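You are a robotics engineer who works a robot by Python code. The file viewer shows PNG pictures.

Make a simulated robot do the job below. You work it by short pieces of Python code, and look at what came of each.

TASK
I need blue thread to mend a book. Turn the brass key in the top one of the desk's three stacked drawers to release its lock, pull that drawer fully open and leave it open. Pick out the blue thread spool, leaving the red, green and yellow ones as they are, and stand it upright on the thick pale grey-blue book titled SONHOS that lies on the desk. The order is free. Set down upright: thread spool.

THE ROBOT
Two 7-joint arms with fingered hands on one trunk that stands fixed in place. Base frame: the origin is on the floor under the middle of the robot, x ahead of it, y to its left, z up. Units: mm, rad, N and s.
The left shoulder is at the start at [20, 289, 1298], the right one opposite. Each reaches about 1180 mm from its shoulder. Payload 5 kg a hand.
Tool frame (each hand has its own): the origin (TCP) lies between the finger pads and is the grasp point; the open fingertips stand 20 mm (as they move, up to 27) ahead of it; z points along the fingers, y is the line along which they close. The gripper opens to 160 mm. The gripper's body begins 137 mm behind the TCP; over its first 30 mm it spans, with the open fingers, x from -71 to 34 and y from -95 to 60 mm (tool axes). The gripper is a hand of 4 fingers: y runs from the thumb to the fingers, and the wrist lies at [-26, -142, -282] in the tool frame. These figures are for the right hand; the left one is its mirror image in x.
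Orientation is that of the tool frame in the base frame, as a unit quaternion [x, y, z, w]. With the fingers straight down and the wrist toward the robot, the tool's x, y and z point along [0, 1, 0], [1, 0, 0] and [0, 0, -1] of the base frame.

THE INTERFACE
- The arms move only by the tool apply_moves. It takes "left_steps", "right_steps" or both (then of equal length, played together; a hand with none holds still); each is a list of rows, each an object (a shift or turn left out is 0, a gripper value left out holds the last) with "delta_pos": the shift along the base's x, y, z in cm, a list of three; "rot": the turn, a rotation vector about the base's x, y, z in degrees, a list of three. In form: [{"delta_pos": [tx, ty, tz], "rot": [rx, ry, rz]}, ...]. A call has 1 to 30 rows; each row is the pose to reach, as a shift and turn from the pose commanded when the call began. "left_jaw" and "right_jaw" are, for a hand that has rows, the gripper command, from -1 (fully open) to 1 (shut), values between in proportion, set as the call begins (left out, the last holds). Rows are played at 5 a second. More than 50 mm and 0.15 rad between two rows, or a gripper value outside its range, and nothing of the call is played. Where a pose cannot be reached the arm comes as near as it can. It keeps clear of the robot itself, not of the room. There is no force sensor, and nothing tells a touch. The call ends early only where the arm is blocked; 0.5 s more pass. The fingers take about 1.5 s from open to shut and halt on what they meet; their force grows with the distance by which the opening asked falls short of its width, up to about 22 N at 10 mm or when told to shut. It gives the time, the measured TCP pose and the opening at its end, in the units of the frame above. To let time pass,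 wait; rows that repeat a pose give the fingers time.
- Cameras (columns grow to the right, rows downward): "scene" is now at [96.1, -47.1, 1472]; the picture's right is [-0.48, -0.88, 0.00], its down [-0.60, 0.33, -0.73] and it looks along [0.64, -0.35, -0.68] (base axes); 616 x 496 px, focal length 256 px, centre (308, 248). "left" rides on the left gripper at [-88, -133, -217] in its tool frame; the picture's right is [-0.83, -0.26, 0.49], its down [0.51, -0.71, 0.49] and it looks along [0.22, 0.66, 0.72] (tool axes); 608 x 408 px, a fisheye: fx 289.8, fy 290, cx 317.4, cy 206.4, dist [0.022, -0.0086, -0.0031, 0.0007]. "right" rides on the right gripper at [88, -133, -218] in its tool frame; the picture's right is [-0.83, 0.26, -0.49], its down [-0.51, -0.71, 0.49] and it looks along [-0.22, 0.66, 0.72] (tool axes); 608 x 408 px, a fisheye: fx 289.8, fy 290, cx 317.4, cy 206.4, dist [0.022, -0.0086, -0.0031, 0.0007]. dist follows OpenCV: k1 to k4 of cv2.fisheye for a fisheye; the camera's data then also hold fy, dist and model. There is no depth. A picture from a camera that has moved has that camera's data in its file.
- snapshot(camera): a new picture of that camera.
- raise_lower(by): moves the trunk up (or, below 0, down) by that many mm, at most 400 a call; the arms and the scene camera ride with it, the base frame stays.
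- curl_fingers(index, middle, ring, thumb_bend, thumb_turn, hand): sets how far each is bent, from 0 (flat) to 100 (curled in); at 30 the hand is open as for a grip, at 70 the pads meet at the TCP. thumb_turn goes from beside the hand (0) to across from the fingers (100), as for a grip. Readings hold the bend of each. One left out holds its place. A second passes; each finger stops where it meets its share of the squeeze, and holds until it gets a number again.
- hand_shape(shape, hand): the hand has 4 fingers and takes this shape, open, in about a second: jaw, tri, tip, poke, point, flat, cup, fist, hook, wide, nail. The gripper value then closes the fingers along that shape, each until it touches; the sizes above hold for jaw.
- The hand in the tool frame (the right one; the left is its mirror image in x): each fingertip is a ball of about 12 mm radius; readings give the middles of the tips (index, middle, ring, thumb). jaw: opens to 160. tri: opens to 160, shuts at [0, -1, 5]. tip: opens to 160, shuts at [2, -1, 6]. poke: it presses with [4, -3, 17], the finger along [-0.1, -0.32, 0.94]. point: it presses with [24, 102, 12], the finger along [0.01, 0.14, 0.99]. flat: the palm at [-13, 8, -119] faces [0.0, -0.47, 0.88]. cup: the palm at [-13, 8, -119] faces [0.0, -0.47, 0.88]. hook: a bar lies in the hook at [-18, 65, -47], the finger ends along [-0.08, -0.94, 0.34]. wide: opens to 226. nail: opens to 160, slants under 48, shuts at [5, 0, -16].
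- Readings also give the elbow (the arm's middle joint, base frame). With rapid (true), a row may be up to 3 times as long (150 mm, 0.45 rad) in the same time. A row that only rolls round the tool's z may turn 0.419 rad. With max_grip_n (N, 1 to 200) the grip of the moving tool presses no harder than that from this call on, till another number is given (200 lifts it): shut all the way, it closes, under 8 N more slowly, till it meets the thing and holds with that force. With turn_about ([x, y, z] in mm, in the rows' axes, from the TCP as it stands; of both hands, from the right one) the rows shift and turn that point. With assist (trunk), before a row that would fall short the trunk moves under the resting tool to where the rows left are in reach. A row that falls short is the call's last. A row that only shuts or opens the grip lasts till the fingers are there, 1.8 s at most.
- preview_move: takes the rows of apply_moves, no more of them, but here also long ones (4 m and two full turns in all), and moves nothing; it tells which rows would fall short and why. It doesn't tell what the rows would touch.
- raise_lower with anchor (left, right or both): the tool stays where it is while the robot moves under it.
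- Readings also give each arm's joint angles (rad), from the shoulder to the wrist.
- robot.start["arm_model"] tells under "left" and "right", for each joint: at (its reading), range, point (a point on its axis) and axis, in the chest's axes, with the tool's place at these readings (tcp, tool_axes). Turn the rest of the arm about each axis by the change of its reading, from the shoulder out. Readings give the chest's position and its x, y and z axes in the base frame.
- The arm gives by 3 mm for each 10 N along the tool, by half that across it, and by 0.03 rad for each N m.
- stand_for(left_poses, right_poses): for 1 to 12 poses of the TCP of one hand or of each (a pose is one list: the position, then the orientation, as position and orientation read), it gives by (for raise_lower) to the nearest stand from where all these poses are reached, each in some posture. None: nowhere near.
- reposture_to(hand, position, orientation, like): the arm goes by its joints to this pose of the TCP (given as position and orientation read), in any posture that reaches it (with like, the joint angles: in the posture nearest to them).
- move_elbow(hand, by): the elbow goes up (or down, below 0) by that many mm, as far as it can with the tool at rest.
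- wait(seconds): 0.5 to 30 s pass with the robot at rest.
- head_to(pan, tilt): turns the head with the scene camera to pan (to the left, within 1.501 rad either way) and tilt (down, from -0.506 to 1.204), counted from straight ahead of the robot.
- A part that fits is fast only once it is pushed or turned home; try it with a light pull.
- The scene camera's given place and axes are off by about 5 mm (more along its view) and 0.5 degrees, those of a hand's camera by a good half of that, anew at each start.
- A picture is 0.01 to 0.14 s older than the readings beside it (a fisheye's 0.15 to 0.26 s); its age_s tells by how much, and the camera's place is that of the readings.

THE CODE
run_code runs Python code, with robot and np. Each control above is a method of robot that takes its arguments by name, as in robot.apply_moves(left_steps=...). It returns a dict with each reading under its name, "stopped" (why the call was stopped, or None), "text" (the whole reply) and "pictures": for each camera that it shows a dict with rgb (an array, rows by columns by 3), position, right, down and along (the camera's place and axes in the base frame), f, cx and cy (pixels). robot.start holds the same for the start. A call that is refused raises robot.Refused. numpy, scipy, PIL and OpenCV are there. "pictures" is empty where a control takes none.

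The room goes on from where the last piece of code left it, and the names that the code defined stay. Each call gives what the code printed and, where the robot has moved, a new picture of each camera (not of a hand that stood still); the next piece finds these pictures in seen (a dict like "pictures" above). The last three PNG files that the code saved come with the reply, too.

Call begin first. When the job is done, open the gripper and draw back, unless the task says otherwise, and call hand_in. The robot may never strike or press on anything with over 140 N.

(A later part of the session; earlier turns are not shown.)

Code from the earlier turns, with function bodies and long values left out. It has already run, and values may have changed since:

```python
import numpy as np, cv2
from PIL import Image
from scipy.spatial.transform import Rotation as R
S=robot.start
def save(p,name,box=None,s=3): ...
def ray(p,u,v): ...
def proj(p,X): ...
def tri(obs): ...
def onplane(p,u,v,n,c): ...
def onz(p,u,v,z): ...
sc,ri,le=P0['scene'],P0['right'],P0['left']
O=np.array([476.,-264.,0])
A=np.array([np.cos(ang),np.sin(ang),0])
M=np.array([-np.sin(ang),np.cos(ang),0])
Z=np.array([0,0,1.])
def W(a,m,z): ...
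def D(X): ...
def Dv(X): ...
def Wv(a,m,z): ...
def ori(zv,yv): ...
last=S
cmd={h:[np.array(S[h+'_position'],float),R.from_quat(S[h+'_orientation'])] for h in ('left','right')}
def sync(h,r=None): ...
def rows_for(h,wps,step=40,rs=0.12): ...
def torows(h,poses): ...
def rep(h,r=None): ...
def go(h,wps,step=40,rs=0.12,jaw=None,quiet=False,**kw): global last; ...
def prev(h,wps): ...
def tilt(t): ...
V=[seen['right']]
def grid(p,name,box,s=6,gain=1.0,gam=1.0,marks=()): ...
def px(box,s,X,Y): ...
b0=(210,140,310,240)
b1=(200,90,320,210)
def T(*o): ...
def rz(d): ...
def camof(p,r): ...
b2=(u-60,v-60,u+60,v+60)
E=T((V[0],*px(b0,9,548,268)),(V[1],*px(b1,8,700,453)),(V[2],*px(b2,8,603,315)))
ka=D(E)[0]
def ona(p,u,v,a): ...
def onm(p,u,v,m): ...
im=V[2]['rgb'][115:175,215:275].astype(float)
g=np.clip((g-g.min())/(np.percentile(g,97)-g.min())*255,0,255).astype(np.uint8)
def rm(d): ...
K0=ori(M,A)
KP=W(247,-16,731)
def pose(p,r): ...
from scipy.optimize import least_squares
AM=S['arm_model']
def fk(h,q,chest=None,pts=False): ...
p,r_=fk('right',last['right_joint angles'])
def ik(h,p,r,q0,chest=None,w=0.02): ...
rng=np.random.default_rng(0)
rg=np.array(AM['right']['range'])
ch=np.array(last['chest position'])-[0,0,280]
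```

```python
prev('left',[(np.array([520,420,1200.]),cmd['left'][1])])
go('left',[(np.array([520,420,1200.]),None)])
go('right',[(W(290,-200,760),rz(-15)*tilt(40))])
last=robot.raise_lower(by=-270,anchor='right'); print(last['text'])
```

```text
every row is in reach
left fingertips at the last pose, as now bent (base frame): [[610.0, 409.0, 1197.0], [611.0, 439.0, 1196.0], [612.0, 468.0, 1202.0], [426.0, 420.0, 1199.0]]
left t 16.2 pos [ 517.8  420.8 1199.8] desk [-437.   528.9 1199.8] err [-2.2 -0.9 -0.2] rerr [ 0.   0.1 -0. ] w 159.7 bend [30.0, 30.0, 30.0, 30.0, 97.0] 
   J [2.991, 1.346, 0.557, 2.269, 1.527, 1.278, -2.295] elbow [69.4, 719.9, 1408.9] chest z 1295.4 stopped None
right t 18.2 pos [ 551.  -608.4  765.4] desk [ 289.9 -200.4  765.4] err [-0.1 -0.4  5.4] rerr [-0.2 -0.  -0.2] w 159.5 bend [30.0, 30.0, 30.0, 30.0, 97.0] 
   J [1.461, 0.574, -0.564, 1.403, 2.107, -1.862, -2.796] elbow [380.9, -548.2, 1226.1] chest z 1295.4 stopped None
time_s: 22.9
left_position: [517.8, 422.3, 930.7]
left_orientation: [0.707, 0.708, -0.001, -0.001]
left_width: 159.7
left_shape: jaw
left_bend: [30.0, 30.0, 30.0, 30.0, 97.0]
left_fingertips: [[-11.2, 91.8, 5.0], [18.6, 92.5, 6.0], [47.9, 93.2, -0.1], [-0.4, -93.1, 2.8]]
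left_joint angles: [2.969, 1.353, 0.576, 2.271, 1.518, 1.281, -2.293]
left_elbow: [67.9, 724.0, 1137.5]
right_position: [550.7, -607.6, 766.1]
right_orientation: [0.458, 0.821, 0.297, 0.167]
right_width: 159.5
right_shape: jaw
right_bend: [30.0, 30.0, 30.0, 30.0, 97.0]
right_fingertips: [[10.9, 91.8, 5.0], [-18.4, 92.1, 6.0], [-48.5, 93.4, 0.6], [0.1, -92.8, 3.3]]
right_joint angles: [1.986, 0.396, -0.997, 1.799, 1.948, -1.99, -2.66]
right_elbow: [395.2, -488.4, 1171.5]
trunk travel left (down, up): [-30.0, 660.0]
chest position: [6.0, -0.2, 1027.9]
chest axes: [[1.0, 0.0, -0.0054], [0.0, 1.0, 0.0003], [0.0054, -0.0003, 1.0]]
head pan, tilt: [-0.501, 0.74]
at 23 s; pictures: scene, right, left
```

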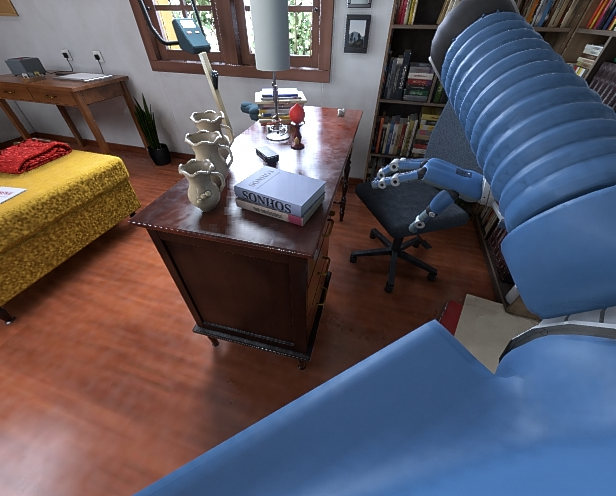

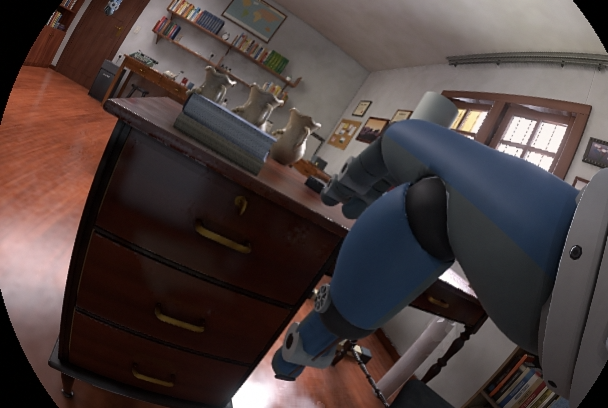

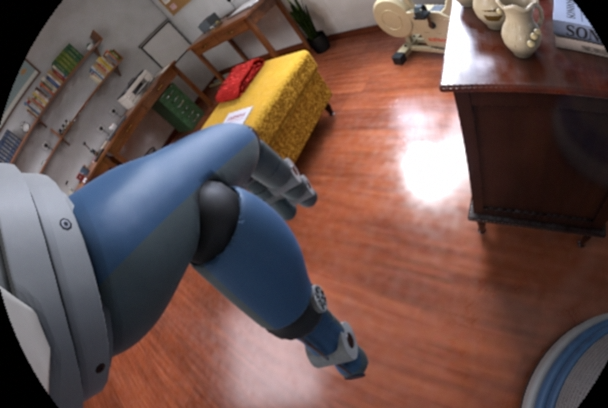

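```python
sync('left'); 
sc2=seen['scene']; V.append(seen['right'])
print([tri([(sc,447,320),(sc2,467,294)])])
last=robot.head_to(pan=-1.5,tilt=0.6)
s3=robot.snapshot(camera='scene')['pictures']['scene']; save(s3,'a.png',None,1.5)
last=robot.head_to(pan=-0.75,tilt=0.65)
```

```text
[(array([  421.6, -1188.1,   100.3]), [[0.8, 0.6], [-1.0, -0.6]])]
at 26 s; pictures: scene, a.png
```

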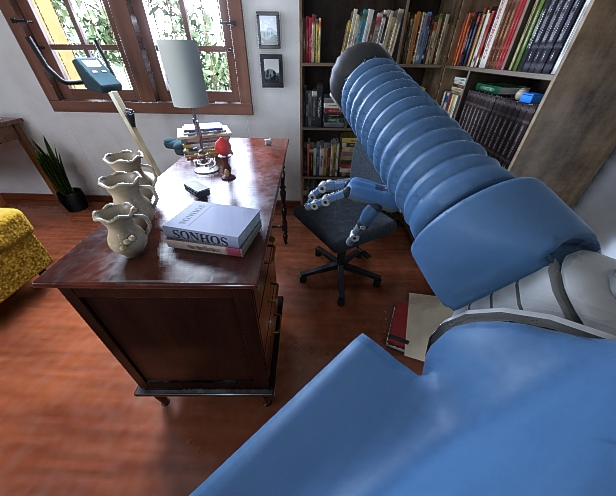

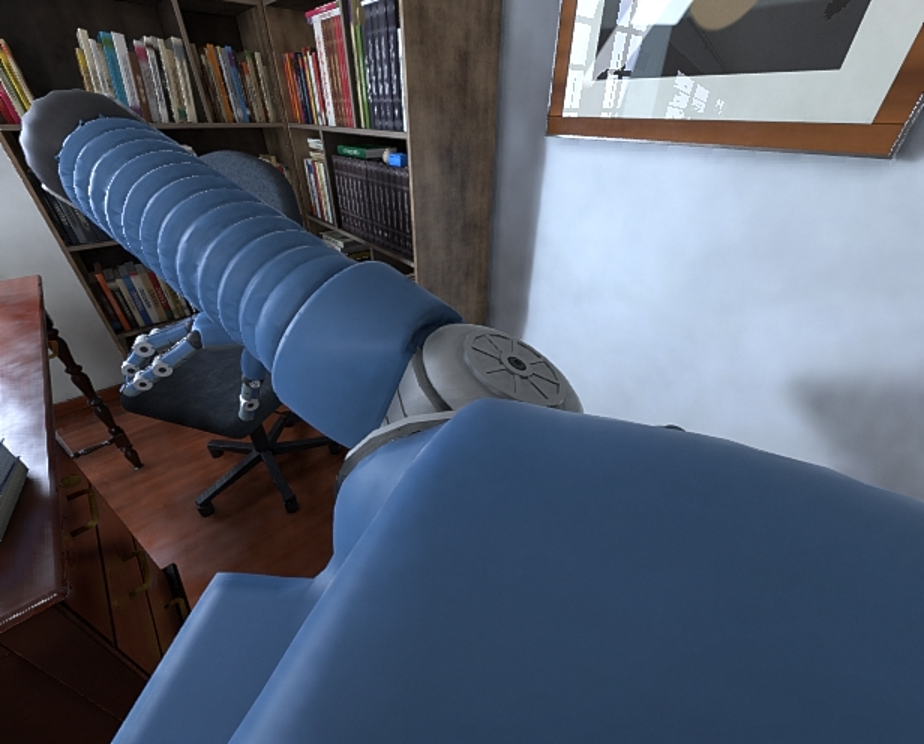

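```python
prev('right',[(W(247,-200,735),K0)])
go('right',[(W(247,-200,735),K0)])
last=robot.hand_shape(shape='tip',hand='right'); print(last['right_fingertips'],last['right_bend'],last['right_width'])
prev('right',[(KP,K0)]+[(KP,rm(d)*K0) for d in (30,60,90,120)])
prev('right',[(KP,K0)]+[(KP,rm(d)*K0) for d in (-30,-60,-90,-120)])
```

```text
every row is in reach
right fingertips at the last pose, as now bent (base frame): [[589.0, -638.0, 750.0], [590.0, -637.0, 720.0], [586.0, -642.0, 691.0], [453.0, -513.0, 740.0]]
right t 29.4 pos [ 519.6 -579.5  739.5] desk [ 247.3 -200.8  739.5] err [ 0.3 -0.8  4.5] rerr [-0.1  0.4 -0.1] w 159.5 bend [30.0, 30.0, 30.0, 30.0, 97.0] 
   J [2.169, 1.0, -0.546, 1.944, 1.878, -1.613, -1.621] elbow [224.3, -675.6, 1131.2] chest z 1027.9 stopped None
[[1.1, 88.1, 5.0], [-14.6, -5.3, -68.0], [-45.4, -11.4, -82.1], [0.1, -92.8, 3.3]] [31.0, 91.0, 93.0, 30.0, 97.0] 154.7
every row is in reach
right fingertips at the last pose, as now bent (base frame): [[616.0, -411.0, 659.0], [590.0, -487.0, 747.0], [563.0, -482.0, 769.0], [681.0, -474.0, 816.0]]
every row is in reach
right fingertips at the last pose, as now bent (base frame): [[615.0, -410.0, 811.0], [609.0, -504.0, 738.0], [621.0, -536.0, 748.0], [680.0, -474.0, 655.0]]
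at 30 s; pictures: scene, right
```

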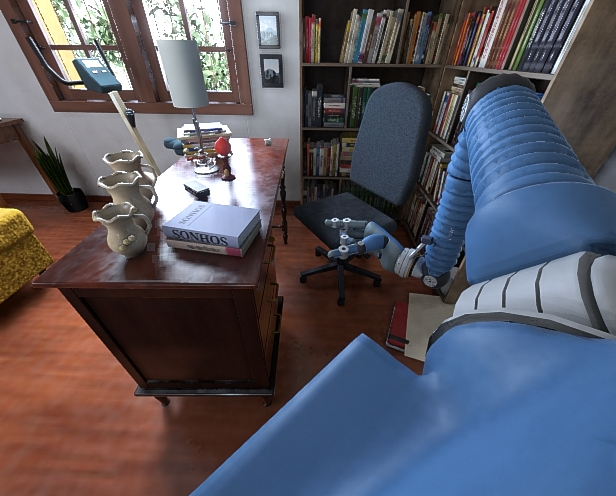

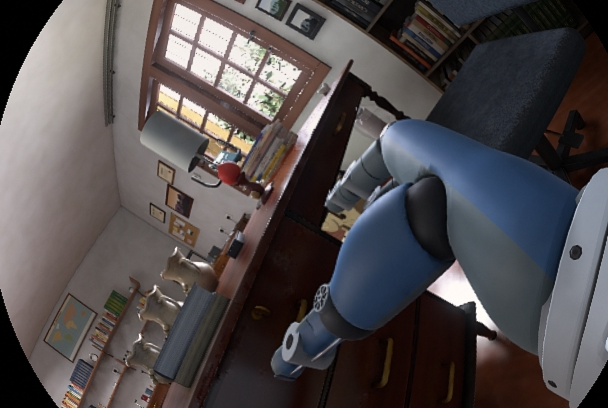

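```python
sync('right'); V.append(seen['right'])
def hold(h,n=3,jaw=None,**kw):
    global last
    a={h+'_steps':[{'delta_pos':[0,0,0]}]*n}
    if jaw is not None: a[h+'_jaw']=jaw
    last=robot.apply_moves(**a,**kw)
    print(h,'w',last[h+'_width'],'tips',last[h+'_fingertips'],'bend',last[h+'_bend'],last['stopped']); return last
def snap(c='right'): return robot.snapshot(camera=c)['pictures'][c]
def tipsW(h='right',r=None):
    r=r or last
    return np.array(r[h+'_position'])+R.from_quat(r[h+'_orientation']).apply(np.array(r[h+'_fingertips']))
hold('right',6,jaw=1.0)
pc=snap(); tw=tipsW(); grid(pc,'a.png',(240,200,380,340),7,gam=0.7,marks=[tw[0],tw[3]])
hold('right',5,jaw=0.6)
pc2=snap(); tw=tipsW(); grid(pc2,'b.png',(240,200,380,340),7,gam=0.7,marks=[tw[0],tw[3]])
```

```text
right w 77.4 tips [[0.3, 48.9, 6.0], [-15.9, -6.2, -74.3], [-44.8, -10.6, -85.9], [0.2, -53.9, 4.8]] bend [51.0, 93.0, 95.0, 50.0, 100.0] None
right w 31.0 tips [[1.8, 27.2, 6.1], [-15.1, -5.4, -72.7], [-45.6, -10.5, -86.6], [0.6, -30.6, 4.9]] bend [61.0, 93.0, 95.0, 63.0, 100.0] None
at 40 s; pictures: scene, right, a.png, b.png
```

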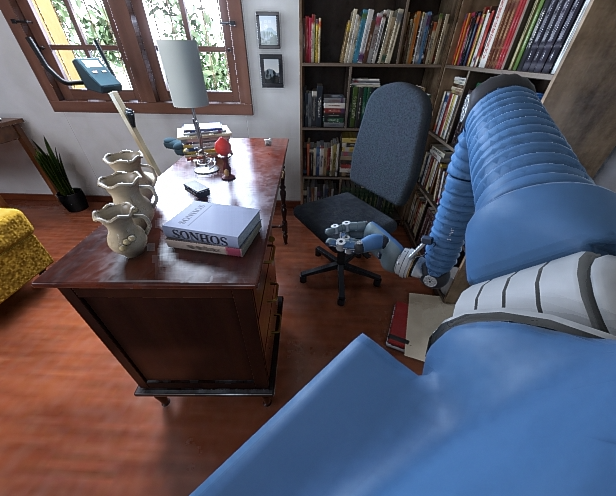

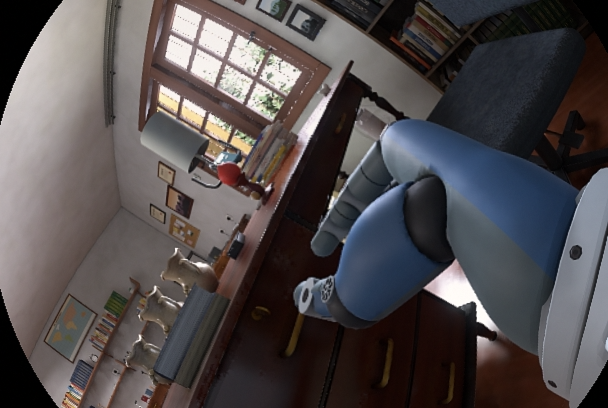

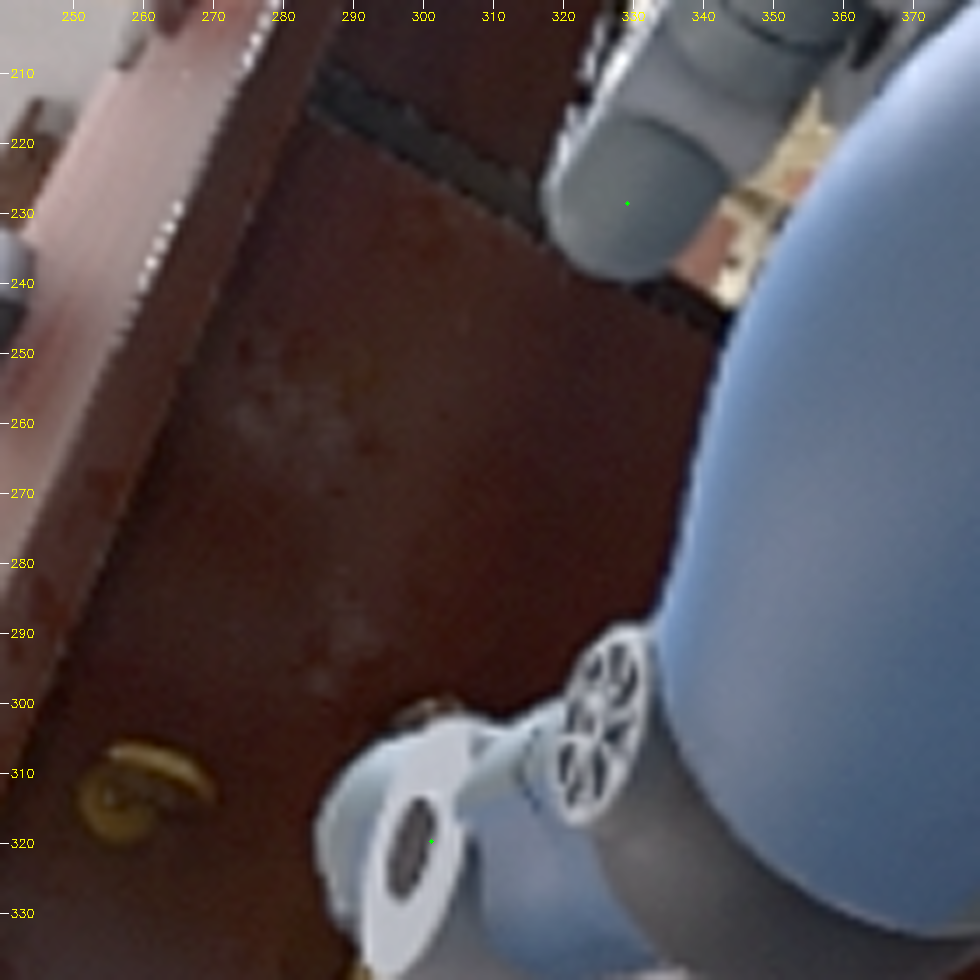

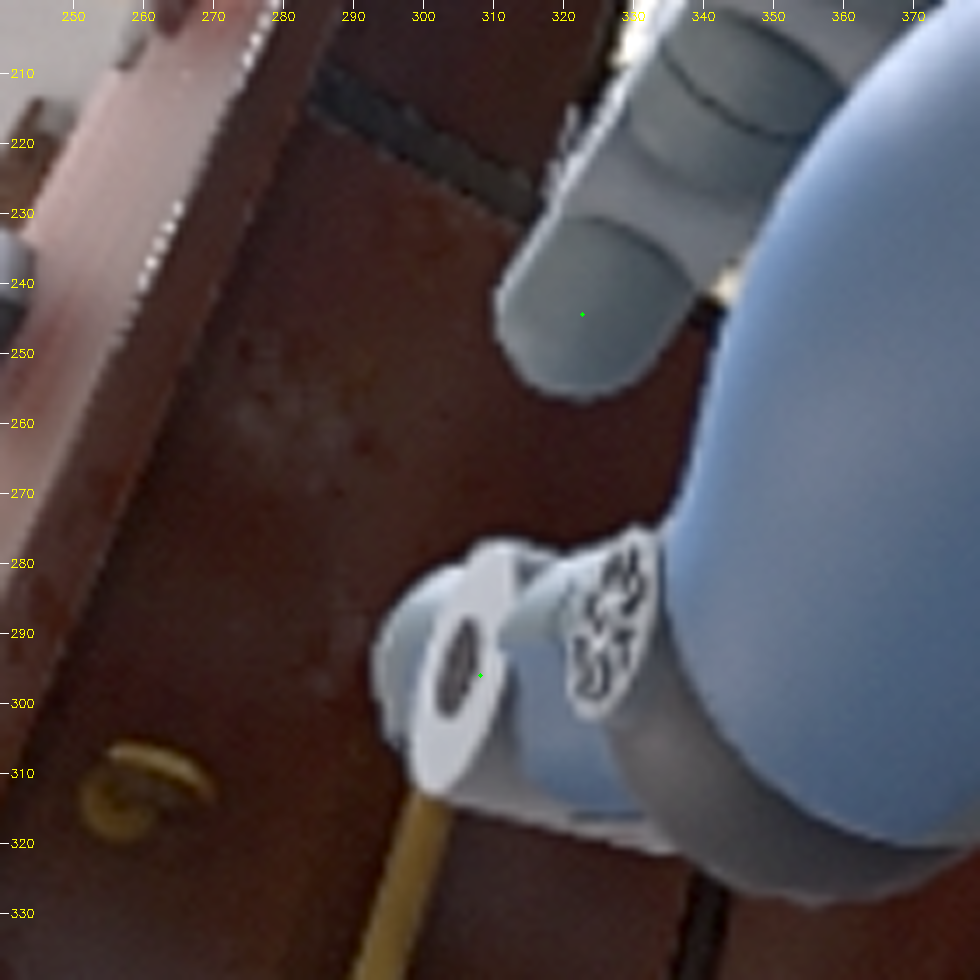

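```python
V[-1]=pc2
go('right',[(W(247,-80,731),K0)],step=30)
robot.wait(seconds=0.5)
p5=snap(); V.append(p5)
b5=(240,240,340,340)
grid(p5,'a.png',b5,10,gam=0.6,marks=[W(247,15.5,731),W(247,-25,731),W(247,-12,743),W(247,-12,719)])
```

```text
right t 41.6 pos [ 601.8 -491.2  732.2] desk [247.  -80.1 732.2] err [ 0.  -0.1  1.2] rerr [ 0.1 -0.1 -0.2] w 31.0 bend [61.0, 93.0, 95.0, 63.0, 100.0] 
   J [2.046, 0.942, -0.23, 1.99, 2.035, -1.499, -1.77] elbow [263.7, -656.3, 1117.0] chest z 1028.4 stopped None
at 42 s; pictures: scene, right, a.png
```

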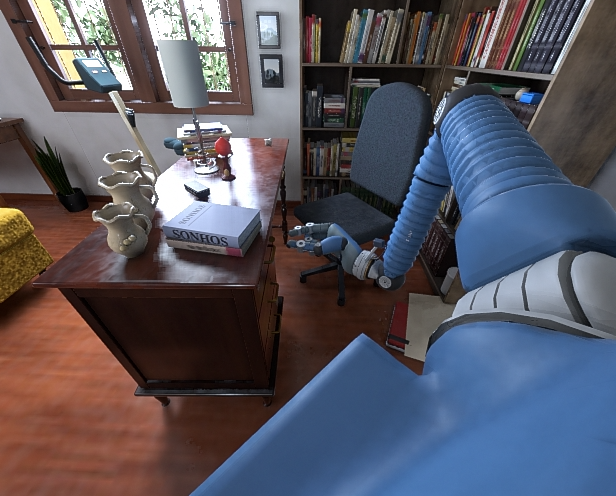

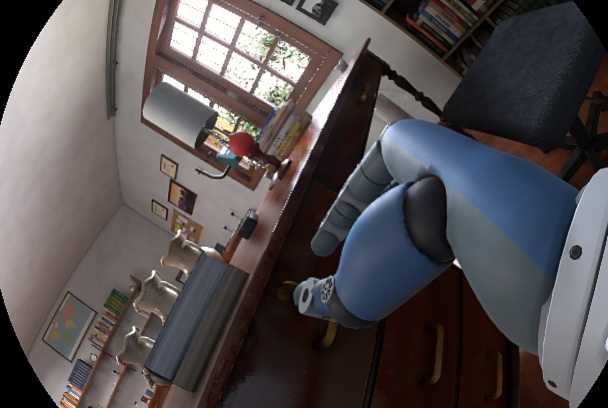

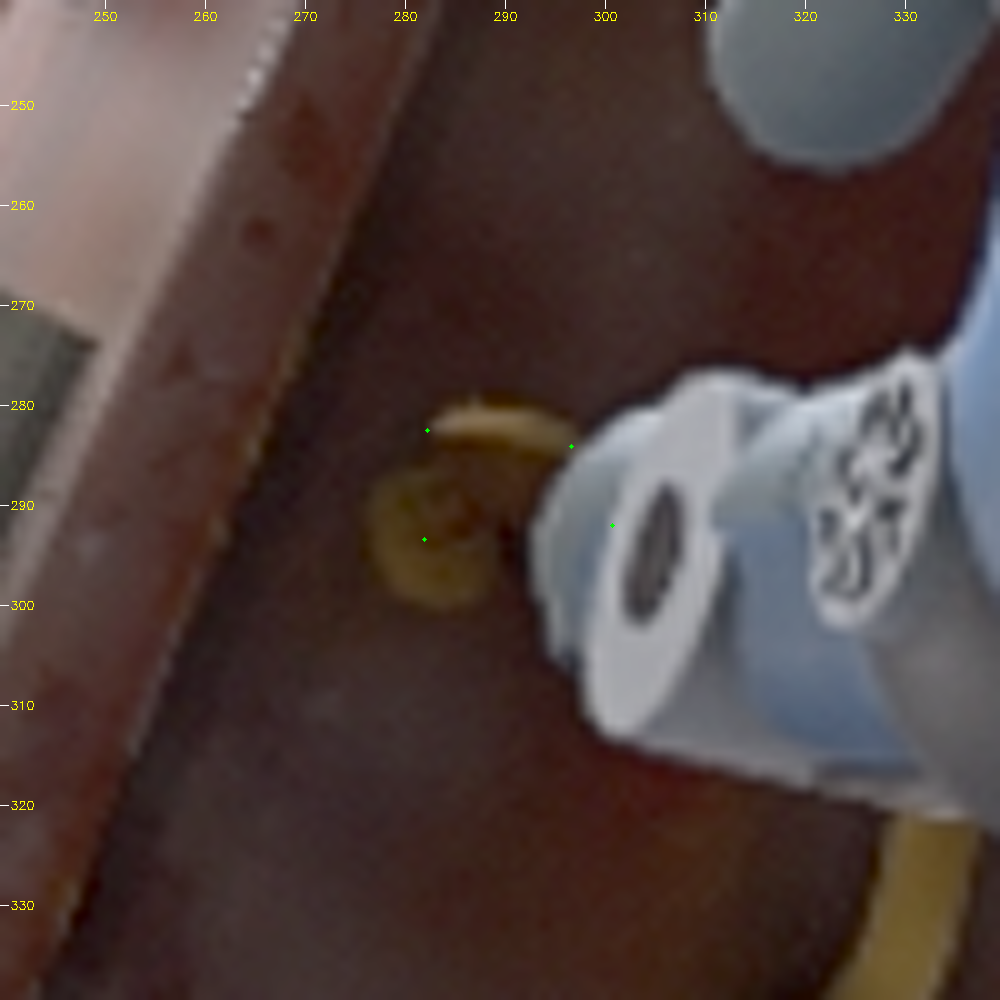

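```python
E=T((V[0],*px(b0,9,548,268)),(V[1],*px(b1,8,700,453)),(V[2],*px(b2,8,603,315)),(pc2,*px((240,200),7,118,800)),(p5,*px(b5,10,433,535)))
print(onm(p5,*px(b5,10,433,535),15.5),onm(pc2,*px((240,200),7,118,800),15.5))
# pinch centre in tool frame
PC=np.array([1.5,-1.2,5.5])
KC=W(247.3,-12,730)
def tcp_for(c,r,pc=PC): return c-r.apply(pc)
def settle(h,p,r,n=2,tol=0.6):
    for i in range(n):
        pm=np.array(last[h+'_position']); rmm=R.from_quat(last[h+'_orientation'])
        if np.linalg.norm(p-pm)<tol: break
        go(h,[(cmd[h][0]+(p-pm),(r*rmm.inv())*cmd[h][1])],quiet=True)
    rep(h)
tp=tcp_for(KC,K0); print(D(tp))
go('right',[(tp-Z*1.2,K0)],step=15)
print([D(t) for t in tipsW()])
p6=snap(); grid(p6,'a.png',(260,220,360,320),10,gam=0.6,marks=[E,KC+Z*12,KC-Z*12,KC])
```

```text
[247.   14.7 730.3] [[-0.3, 1.3], [-0.1, -0.7], [0.1, 0.2], [-0.9, -0.5], [-0.1, 0.5]]
[248.   15.5 730.2] [247.1  15.5 728.4]
[248.5 -17.5 728.5]
right t 43.6 pos [ 644.6 -444.7  727.6] desk [246.6 -16.9 727.6] err [-1.9  0.6  0.3] rerr [ 0.2 -0.3 -0.1] w 31.0 bend [61.0, 93.0, 95.0, 63.0, 100.0] 
   J [1.963, 0.89, -0.072, 1.979, 2.129, -1.463, -1.826] elbow [292.0, -637.0, 1106.1] chest z 1027.9 stopped None
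[array([273.8, -10.9, 729.6]), array([241.1, -89.6, 712.2]), array([ 236.1, -103.3,  681.6]), array([216. , -12. , 728.1])]
at 44 s; pictures: scene, right, a.png
```

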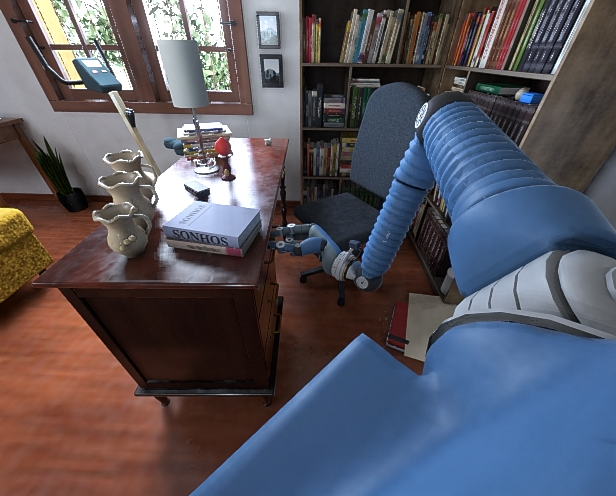

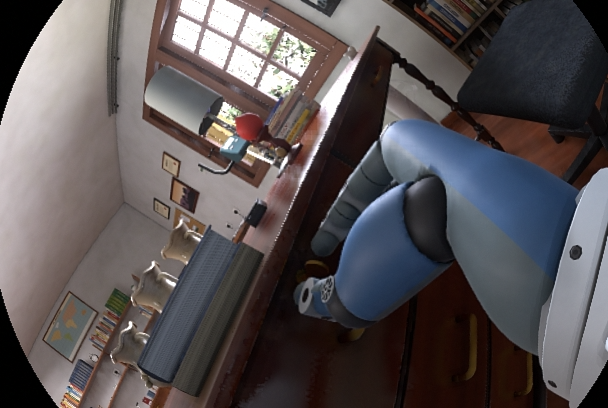

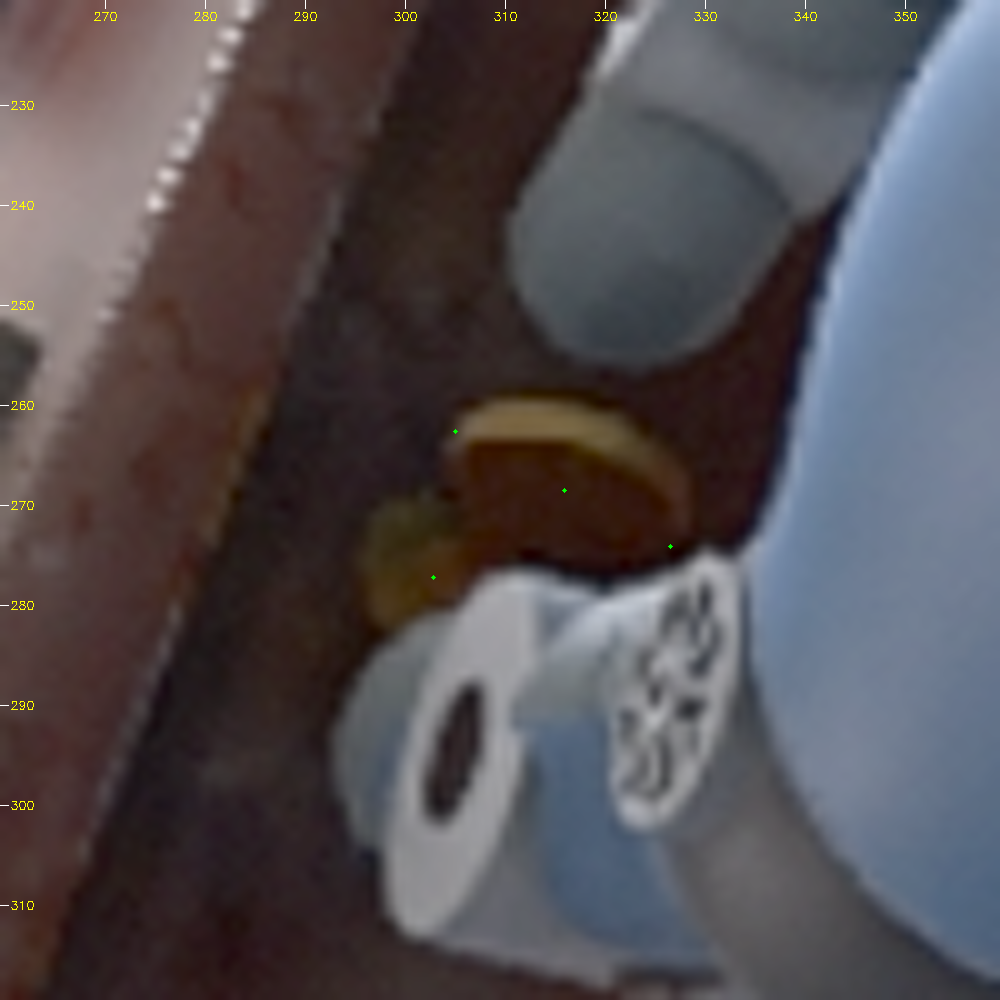

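```python
KC=W(247.5,-13,730)
settle('right',tcp_for(KC,K0),K0,n=1)
hold('right',8,jaw=1.0,max_grip_n=12)
hold('right',3)
rep('right')
p7=snap(); grid(p7,'a.png',(270,230,350,310),10,gam=0.6,marks=[KC+Z*12,KC-Z*12,KC])
```

```text
right t 44.5 pos [ 646.7 -447.9  728.2] desk [250.3 -17.8 728.2] err [-0.4  1.2  0. ] rerr [ 0.6 -0.5 -0.1] w 31.0 bend [61.0, 93.0, 95.0, 63.0, 100.0] 
   J [1.97, 0.892, -0.079, 1.974, 2.126, -1.457, -1.819] elbow [290.2, -638.4, 1105.5] chest z 1027.9 stopped None
right w 2.4 tips [[4.3, 10.6, 6.4], [-15.2, -4.4, -92.1], [-45.1, -9.5, -102.5], [-0.6, -14.4, 3.6]] bend [70.0, 100.0, 100.0, 69.0, 100.0] None
right w 2.4 tips [[4.3, 10.6, 6.4], [-15.2, -4.4, -92.1], [-44.6, -7.1, -102.8], [-0.6, -14.4, 3.6]] bend [70.0, 100.0, 100.0, 69.0, 100.0] None
right t 48.1 pos [ 646.5 -447.4  728.7] desk [249.8 -17.6 728.7] err [-0.8  1.5  0.5] rerr [ 0.3 -0.4 -0.3] w 2.4 bend [70.0, 100.0, 100.0, 69.0, 100.0] 
   J [1.972, 0.892, -0.077, 1.976, 2.128, -1.456, -1.819] elbow [290.2, -638.4, 1105.5] chest z 1027.9 stopped None
at 48 s; pictures: scene, right, a.png
```

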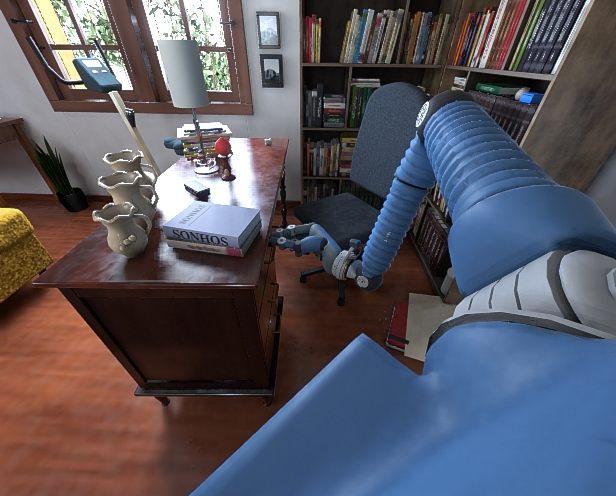

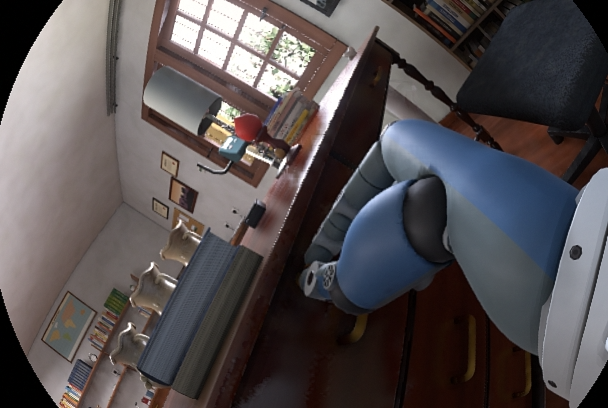

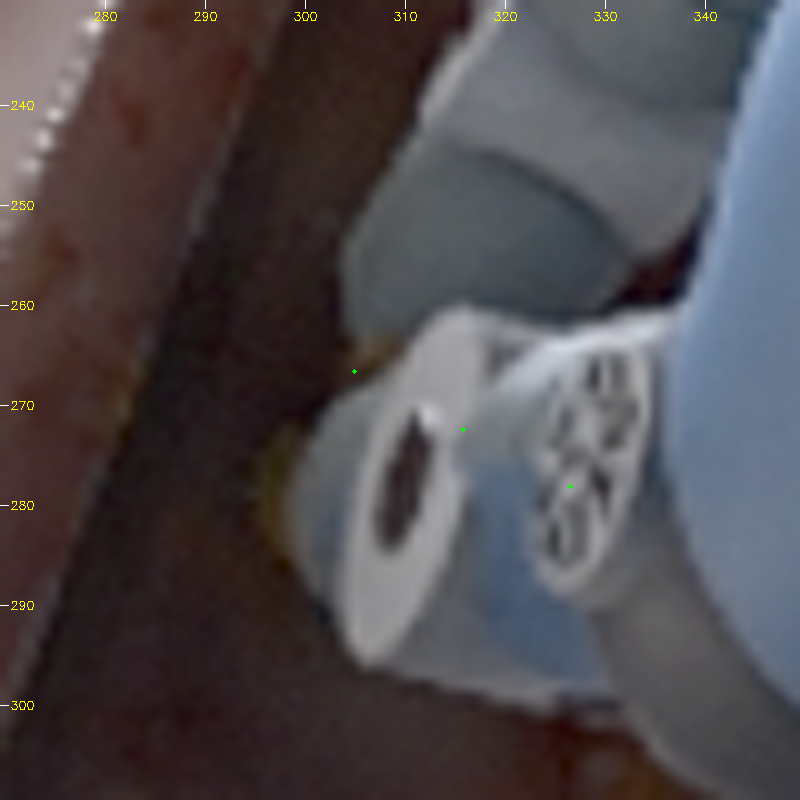

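```python
Pc0,Rc0=cmd['right'][0].copy(),cmd['right'][1]
piv=Pc0+Rc0.apply([1.8,-1.9,5])
def roll_pose(d): return (piv+rm(d).apply(Pc0-piv), rm(d)*Rc0)
def kst():
    t=tipsW(); r=R.from_quat(last['right_orientation'])
    print('roll',Dv(np.degrees((r*K0.inv()).as_rotvec())).round(1),'w',last['right_width'],'idx',D(t[0]),'th',D(t[3]),'mid',D((t[0]+t[3])/2),last['right_fingertips'][0],last['right_fingertips'][3],last['right_joint angles'][4:],last['stopped'])
kst()
for d in (7,14,21):
    go('right',[roll_pose(d)],rs=0.06,quiet=True); kst()
p7=snap(); grid(p7,'a.png',(270,230,350,310),10,gam=0.6)
```

```text
roll [ 0.1 -0.1 -0.2] w 2.4 idx [260.4 -11.2 733. ] th [235.4 -13.9 728.1] mid [247.9 -12.6 730.6] [4.3, 10.6, 6.4] [-0.6, -14.4, 3.6] [2.128, -1.456, -1.819] None
roll [ 0.2  6.9 -0.3] w 2.0 idx [260.7 -11.3 732. ] th [235.9 -14.  730.2] mid [248.3 -12.7 731.1] [4.3, 10.6, 6.4] [-0.5, -13.7, 3.6] [2.154, -1.382, -1.724] None
roll [ 0.1 13.9 -0.3] w 2.0 idx [260.6 -11.5 729.9] th [235.8 -13.7 732.1] mid [248.2 -12.6 731. ] [4.3, 10.6, 6.4] [0.4, -14.0, 4.0] [2.168, -1.293, -1.63] None
roll [ 0.1 20.9  0.2] w 1.3 idx [260.1 -10.7 730.7] th [235.7 -13.2 735.9] mid [247.9 -11.9 733.3] [4.3, 10.6, 6.4] [0.4, -14.0, 4.0] [2.161, -1.201, -1.517] None
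at 51 s; pictures: scene, right, a.png
```

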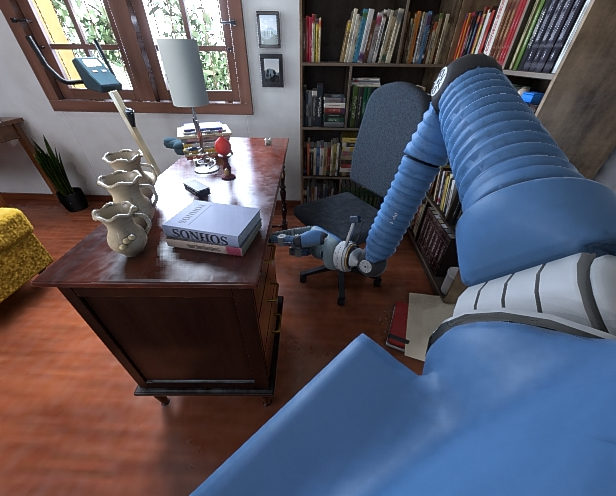

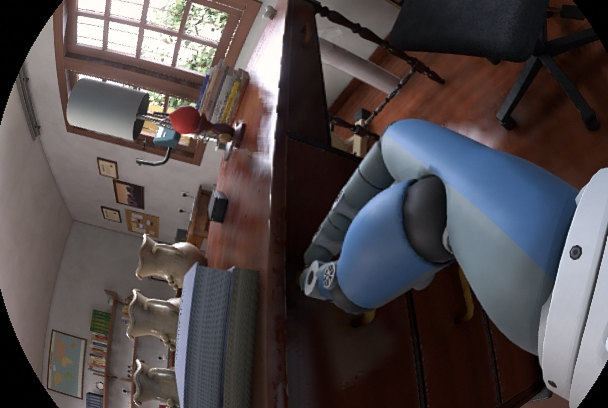

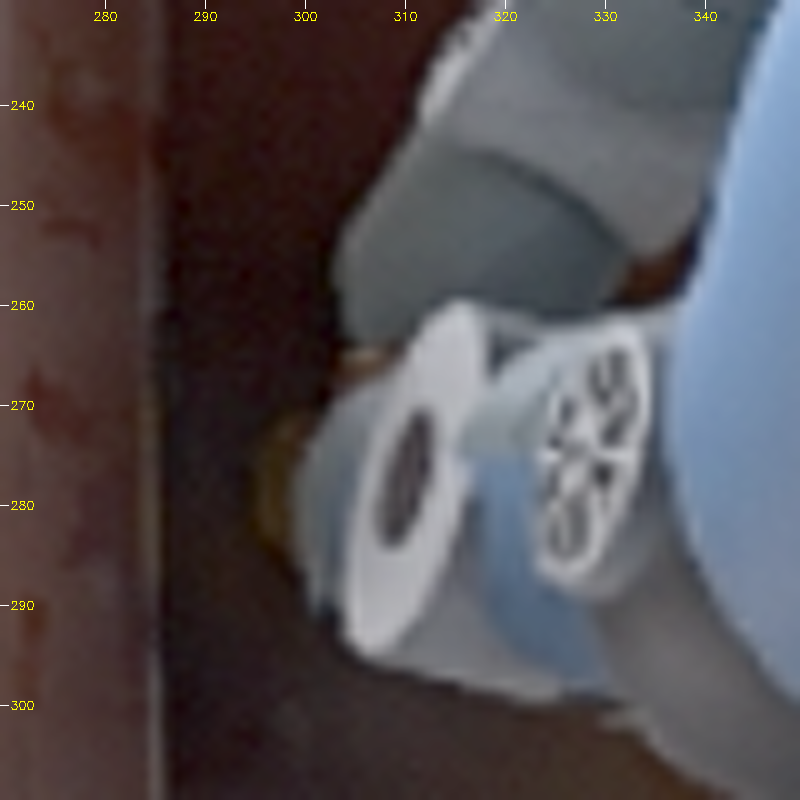

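```python
for d in (28,35):
    go('right',[roll_pose(d)],rs=0.06,quiet=True); kst()
hold('right',5,jaw=0.6); kst()
def bowmarks(d,c=None): 
    c=KC if c is None else c
    return [c+rm(d).apply(Z*12*np.cos(t)+M*12*np.sin(t)) for t in np.linspace(0,2*np.pi,24,endpoint=False)]
p7=snap(); grid(p7,'a.png',(280,235,350,305),12,gam=0.6,marks=bowmarks(35)); grid(p7,'b.png',(280,235,350,305),12,gam=0.6,marks=bowmarks(0))
```

```text
roll [ 0.3 27.7 -0.1] w 1.3 idx [260.  -10.8 728.7] th [236.4 -12.7 736.9] mid [248.2 -11.8 732.8] [3.5, 11.2, 6.3] [-0.2, -13.4, 4.4] [2.159, -1.112, -1.405] None
roll [-0.1 34.8  0. ] w 1.6 idx [259.7 -10.8 727.3] th [237.4 -12.7 738.3] mid [248.6 -11.8 732.8] [3.5, 11.2, 6.3] [-0.2, -13.4, 4.4] [2.131, -1.011, -1.269] None
right w 33.7 tips [[2.4, 28.8, 6.1], [-15.9, -5.4, -74.0], [-44.9, -10.7, -87.9], [-0.3, -28.5, 4.1]] bend [61.0, 93.0, 95.0, 62.0, 100.0] None
roll [-0.2 34.8  0.1] w 33.7 idx [273.4 -11.8 713. ] th [224.9 -13.8 743.5] mid [249.1 -12.8 728.3] [2.4, 28.8, 6.1] [-0.3, -28.5, 4.1] [2.129, -1.009, -1.271] None
at 55 s; pictures: scene, right, a.png, b.png
```

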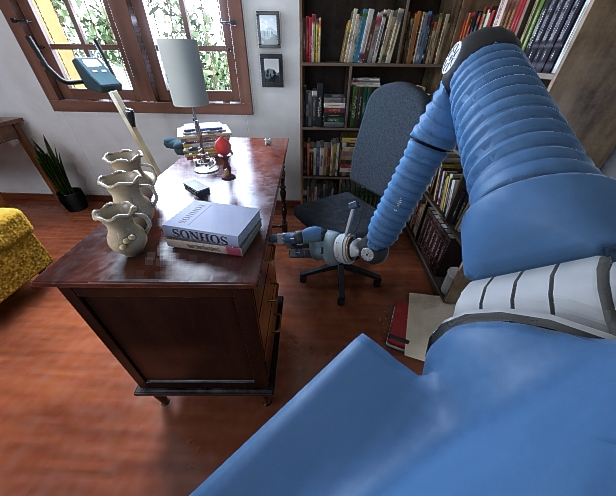

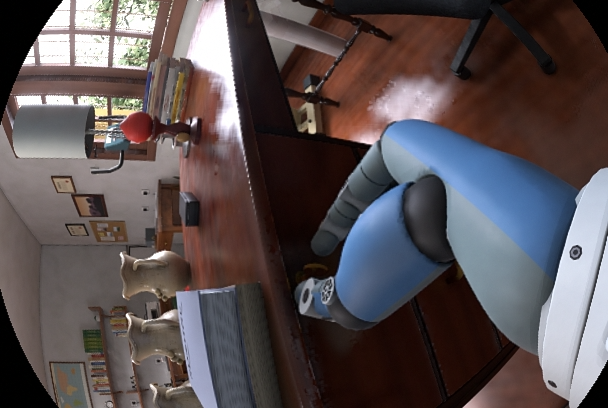

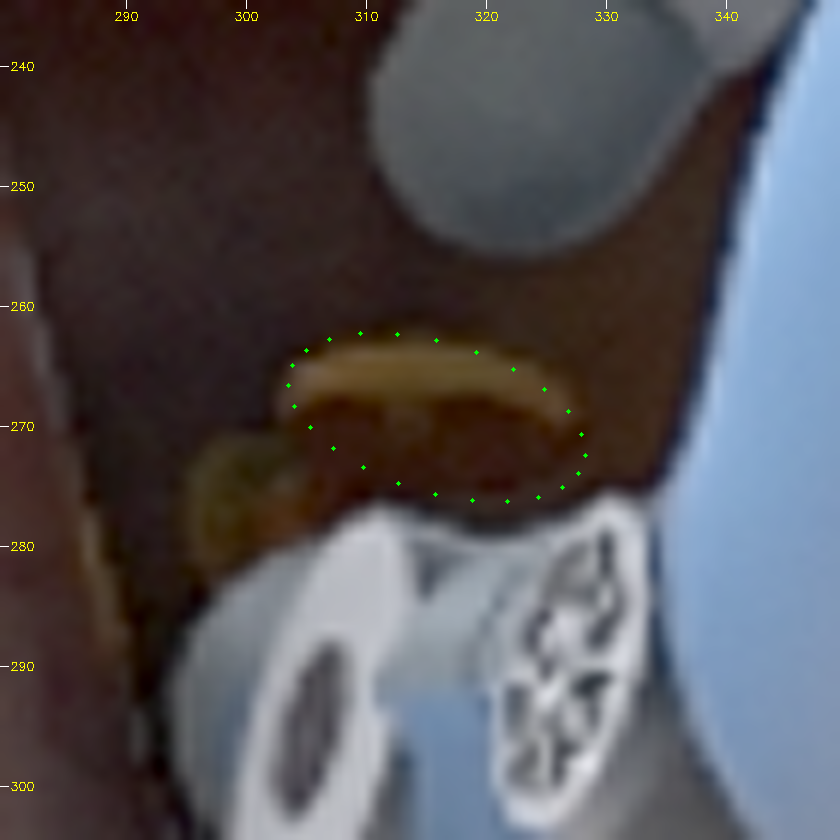

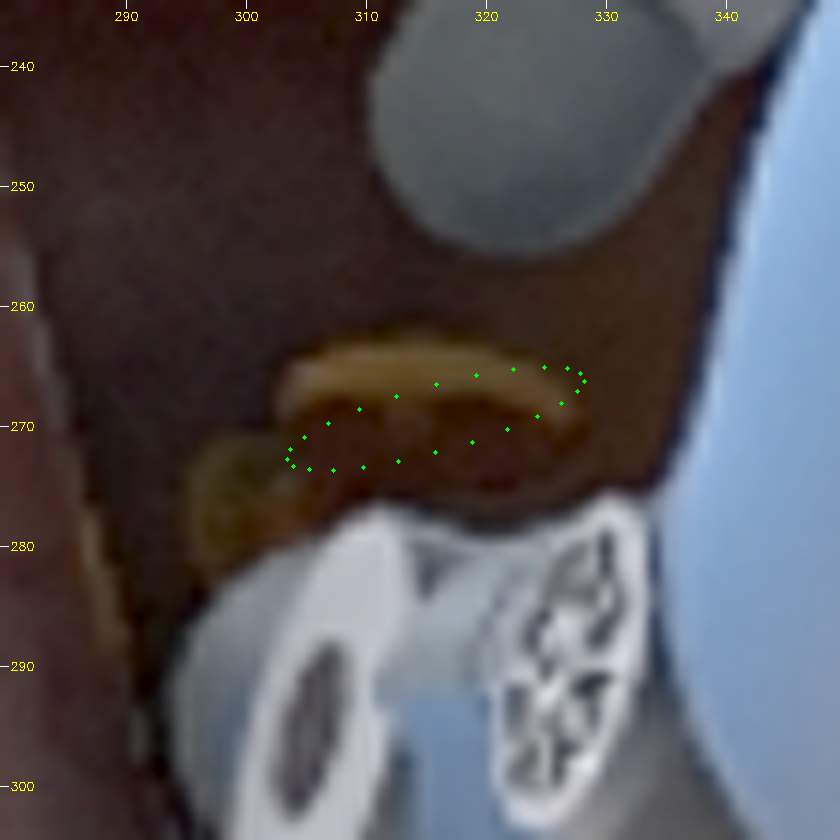

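```python
rep('right')
hold('right',6,jaw=1.0,max_grip_n=14); kst()
for d in (45,55,65,75,85,95):
    go('right',[roll_pose(d)],rs=0.06,quiet=True); kst()
    if last['stopped']: break
p7=snap(); grid(p7,'a.png',(280,235,350,305),12,gam=0.6)
```

```text
right t 55.4 pos [ 645.3 -446.7  727.5] desk [248.4 -17.9 727.5] err [-0.8  1.2  0.1] rerr [-0.  -0.5 -0. ] w 33.7 bend [61.0, 93.0, 95.0, 62.0, 100.0] 
   J [2.283, 0.845, -0.269, 2.096, 2.129, -1.009, -1.271] elbow [260.6, -630.1, 1192.5] chest z 1023.9 stopped None
right w 1.2 tips [[5.0, 11.6, 6.3], [-14.6, -5.2, -90.8], [-44.6, -8.0, -102.1], [0.2, -13.1, 4.3]] bend [70.0, 100.0, 100.0, 70.0, 100.0] None
roll [-0.2 34.7  0. ] w 1.2 idx [261.1 -12.5 727.1] th [238.  -14.5 737.2] mid [249.5 -13.5 732.1] [5.0, 11.6, 6.3] [0.2, -13.1, 4.3] [2.131, -1.009, -1.271] None
roll [-0.  44.9  0. ] w 1.6 idx [260.4 -12.2 724.8] th [239.6 -14.2 738.8] mid [250.  -13.2 731.8] [5.0, 11.6, 6.3] [0.2, -13.1, 4.3] [2.066, -0.876, -1.061] None
roll [ 0.1 55.1  0.1] w 1.9 idx [259.1 -12.2 723.3] th [241.  -14.3 740.8] mid [250.  -13.2 732. ] [5.0, 11.6, 6.3] [0.2, -13.1, 4.3] [1.934, -0.737, -0.798] None
roll [ 0.4 64.8 -0.2] w 1.9 idx [258.  -12.3 721.4] th [243.1 -14.2 741.8] mid [250.6 -13.3 731.6] [5.0, 11.6, 6.3] [0.2, -13.1, 4.3] [1.758, -0.637, -0.489] None
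roll [ 0.  75.   0.1] w 2.1 idx [256.2 -12.6 719.7] th [245.2 -14.6 742.3] mid [250.7 -13.6 731. ] [5.0, 11.6, 6.3] [0.2, -13.1, 4.3] [1.517, -0.634, -0.096] None
roll [ 0.3 85.  -0.3] w 0.0 idx [252.1 -12.4 719.3] th [247.6 -15.  742.8] mid [249.8 -13.7 731.1] [3.4, 11.1, 6.8] [1.0, -12.7, 4.1] [1.353, -0.723, 0.246] None
roll [ 0.1 95.  -0.4] w 0.0 idx [250.  -12.5 718.6] th [249.5 -13.8 743.2] mid [249.8 -13.2 730.9] [3.4, 11.1, 6.8] [0.8, -13.3, 5.5] [1.225, -0.853, 0.536] None
at 65 s; pictures: scene, right, a.png
```

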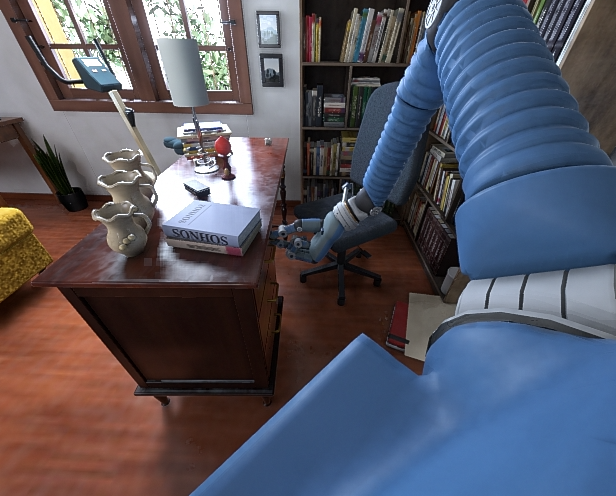

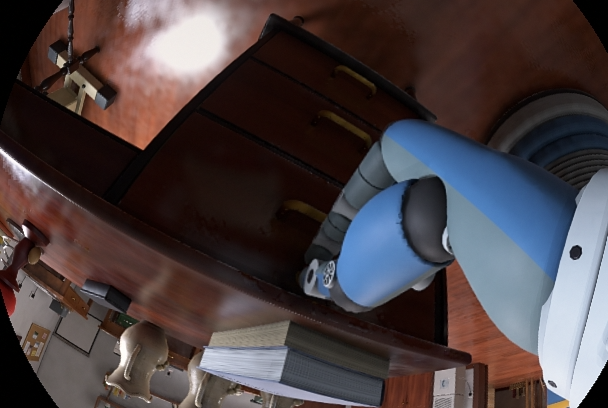

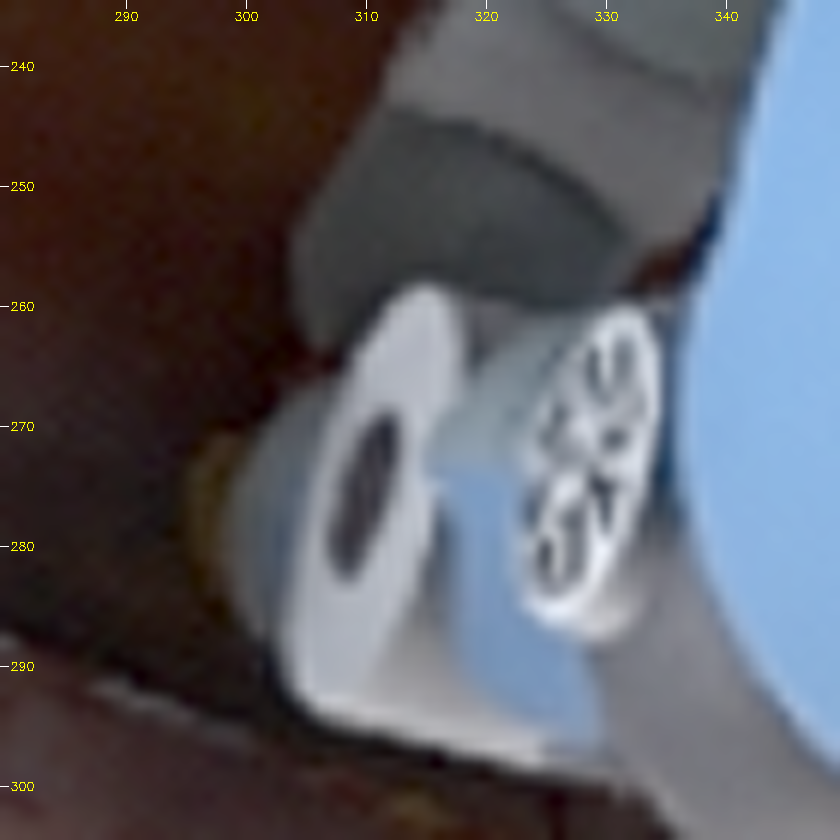

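```python
hold('right',5,jaw=0.72); kst()
p7=snap(); grid(p7,'a.png',(280,235,350,305),12,gam=0.6,marks=bowmarks(90))
go('right',[(cmd['right'][0]-M*70,None)],step=20)
robot.wait(seconds=0.5)
p8=snap(); u,v=proj(p8,KC).astype(int); grid(p8,'b.png',(u-35,v-35,u+35,v+35),12,gam=0.6,marks=bowmarks(90))
```

```text
right w 21.8 tips [[1.2, 23.5, 6.5], [-16.2, -5.7, -73.8], [-45.4, -11.2, -87.0], [-0.5, -24.0, 2.9]] bend [63.0, 93.0, 95.0, 65.0, 100.0] None
roll [ 0.  95.  -0.2] w 21.8 idx [244.7 -14.6 702.8] th [247.2 -18.  750.2] mid [246.  -16.3 726.5] [1.2, 23.5, 6.5] [-0.5, -24.0, 2.9] [1.223, -0.855, 0.529] None
right t 68.6 pos [ 595.9 -497.3  729. ] desk [246.9 -88.6 729. ] err [0.1 0.5 0.8] rerr [-0.  -0.4 -0.1] w 23.1 bend [63.0, 93.0, 95.0, 64.0, 100.0] 
   J [2.436, 0.714, -0.536, 1.869, 1.136, -0.934, 0.517] elbow [254.1, -596.4, 1256.9] chest z 1025.3 stopped None
at 69 s; pictures: scene, right, a.png, b.png
```

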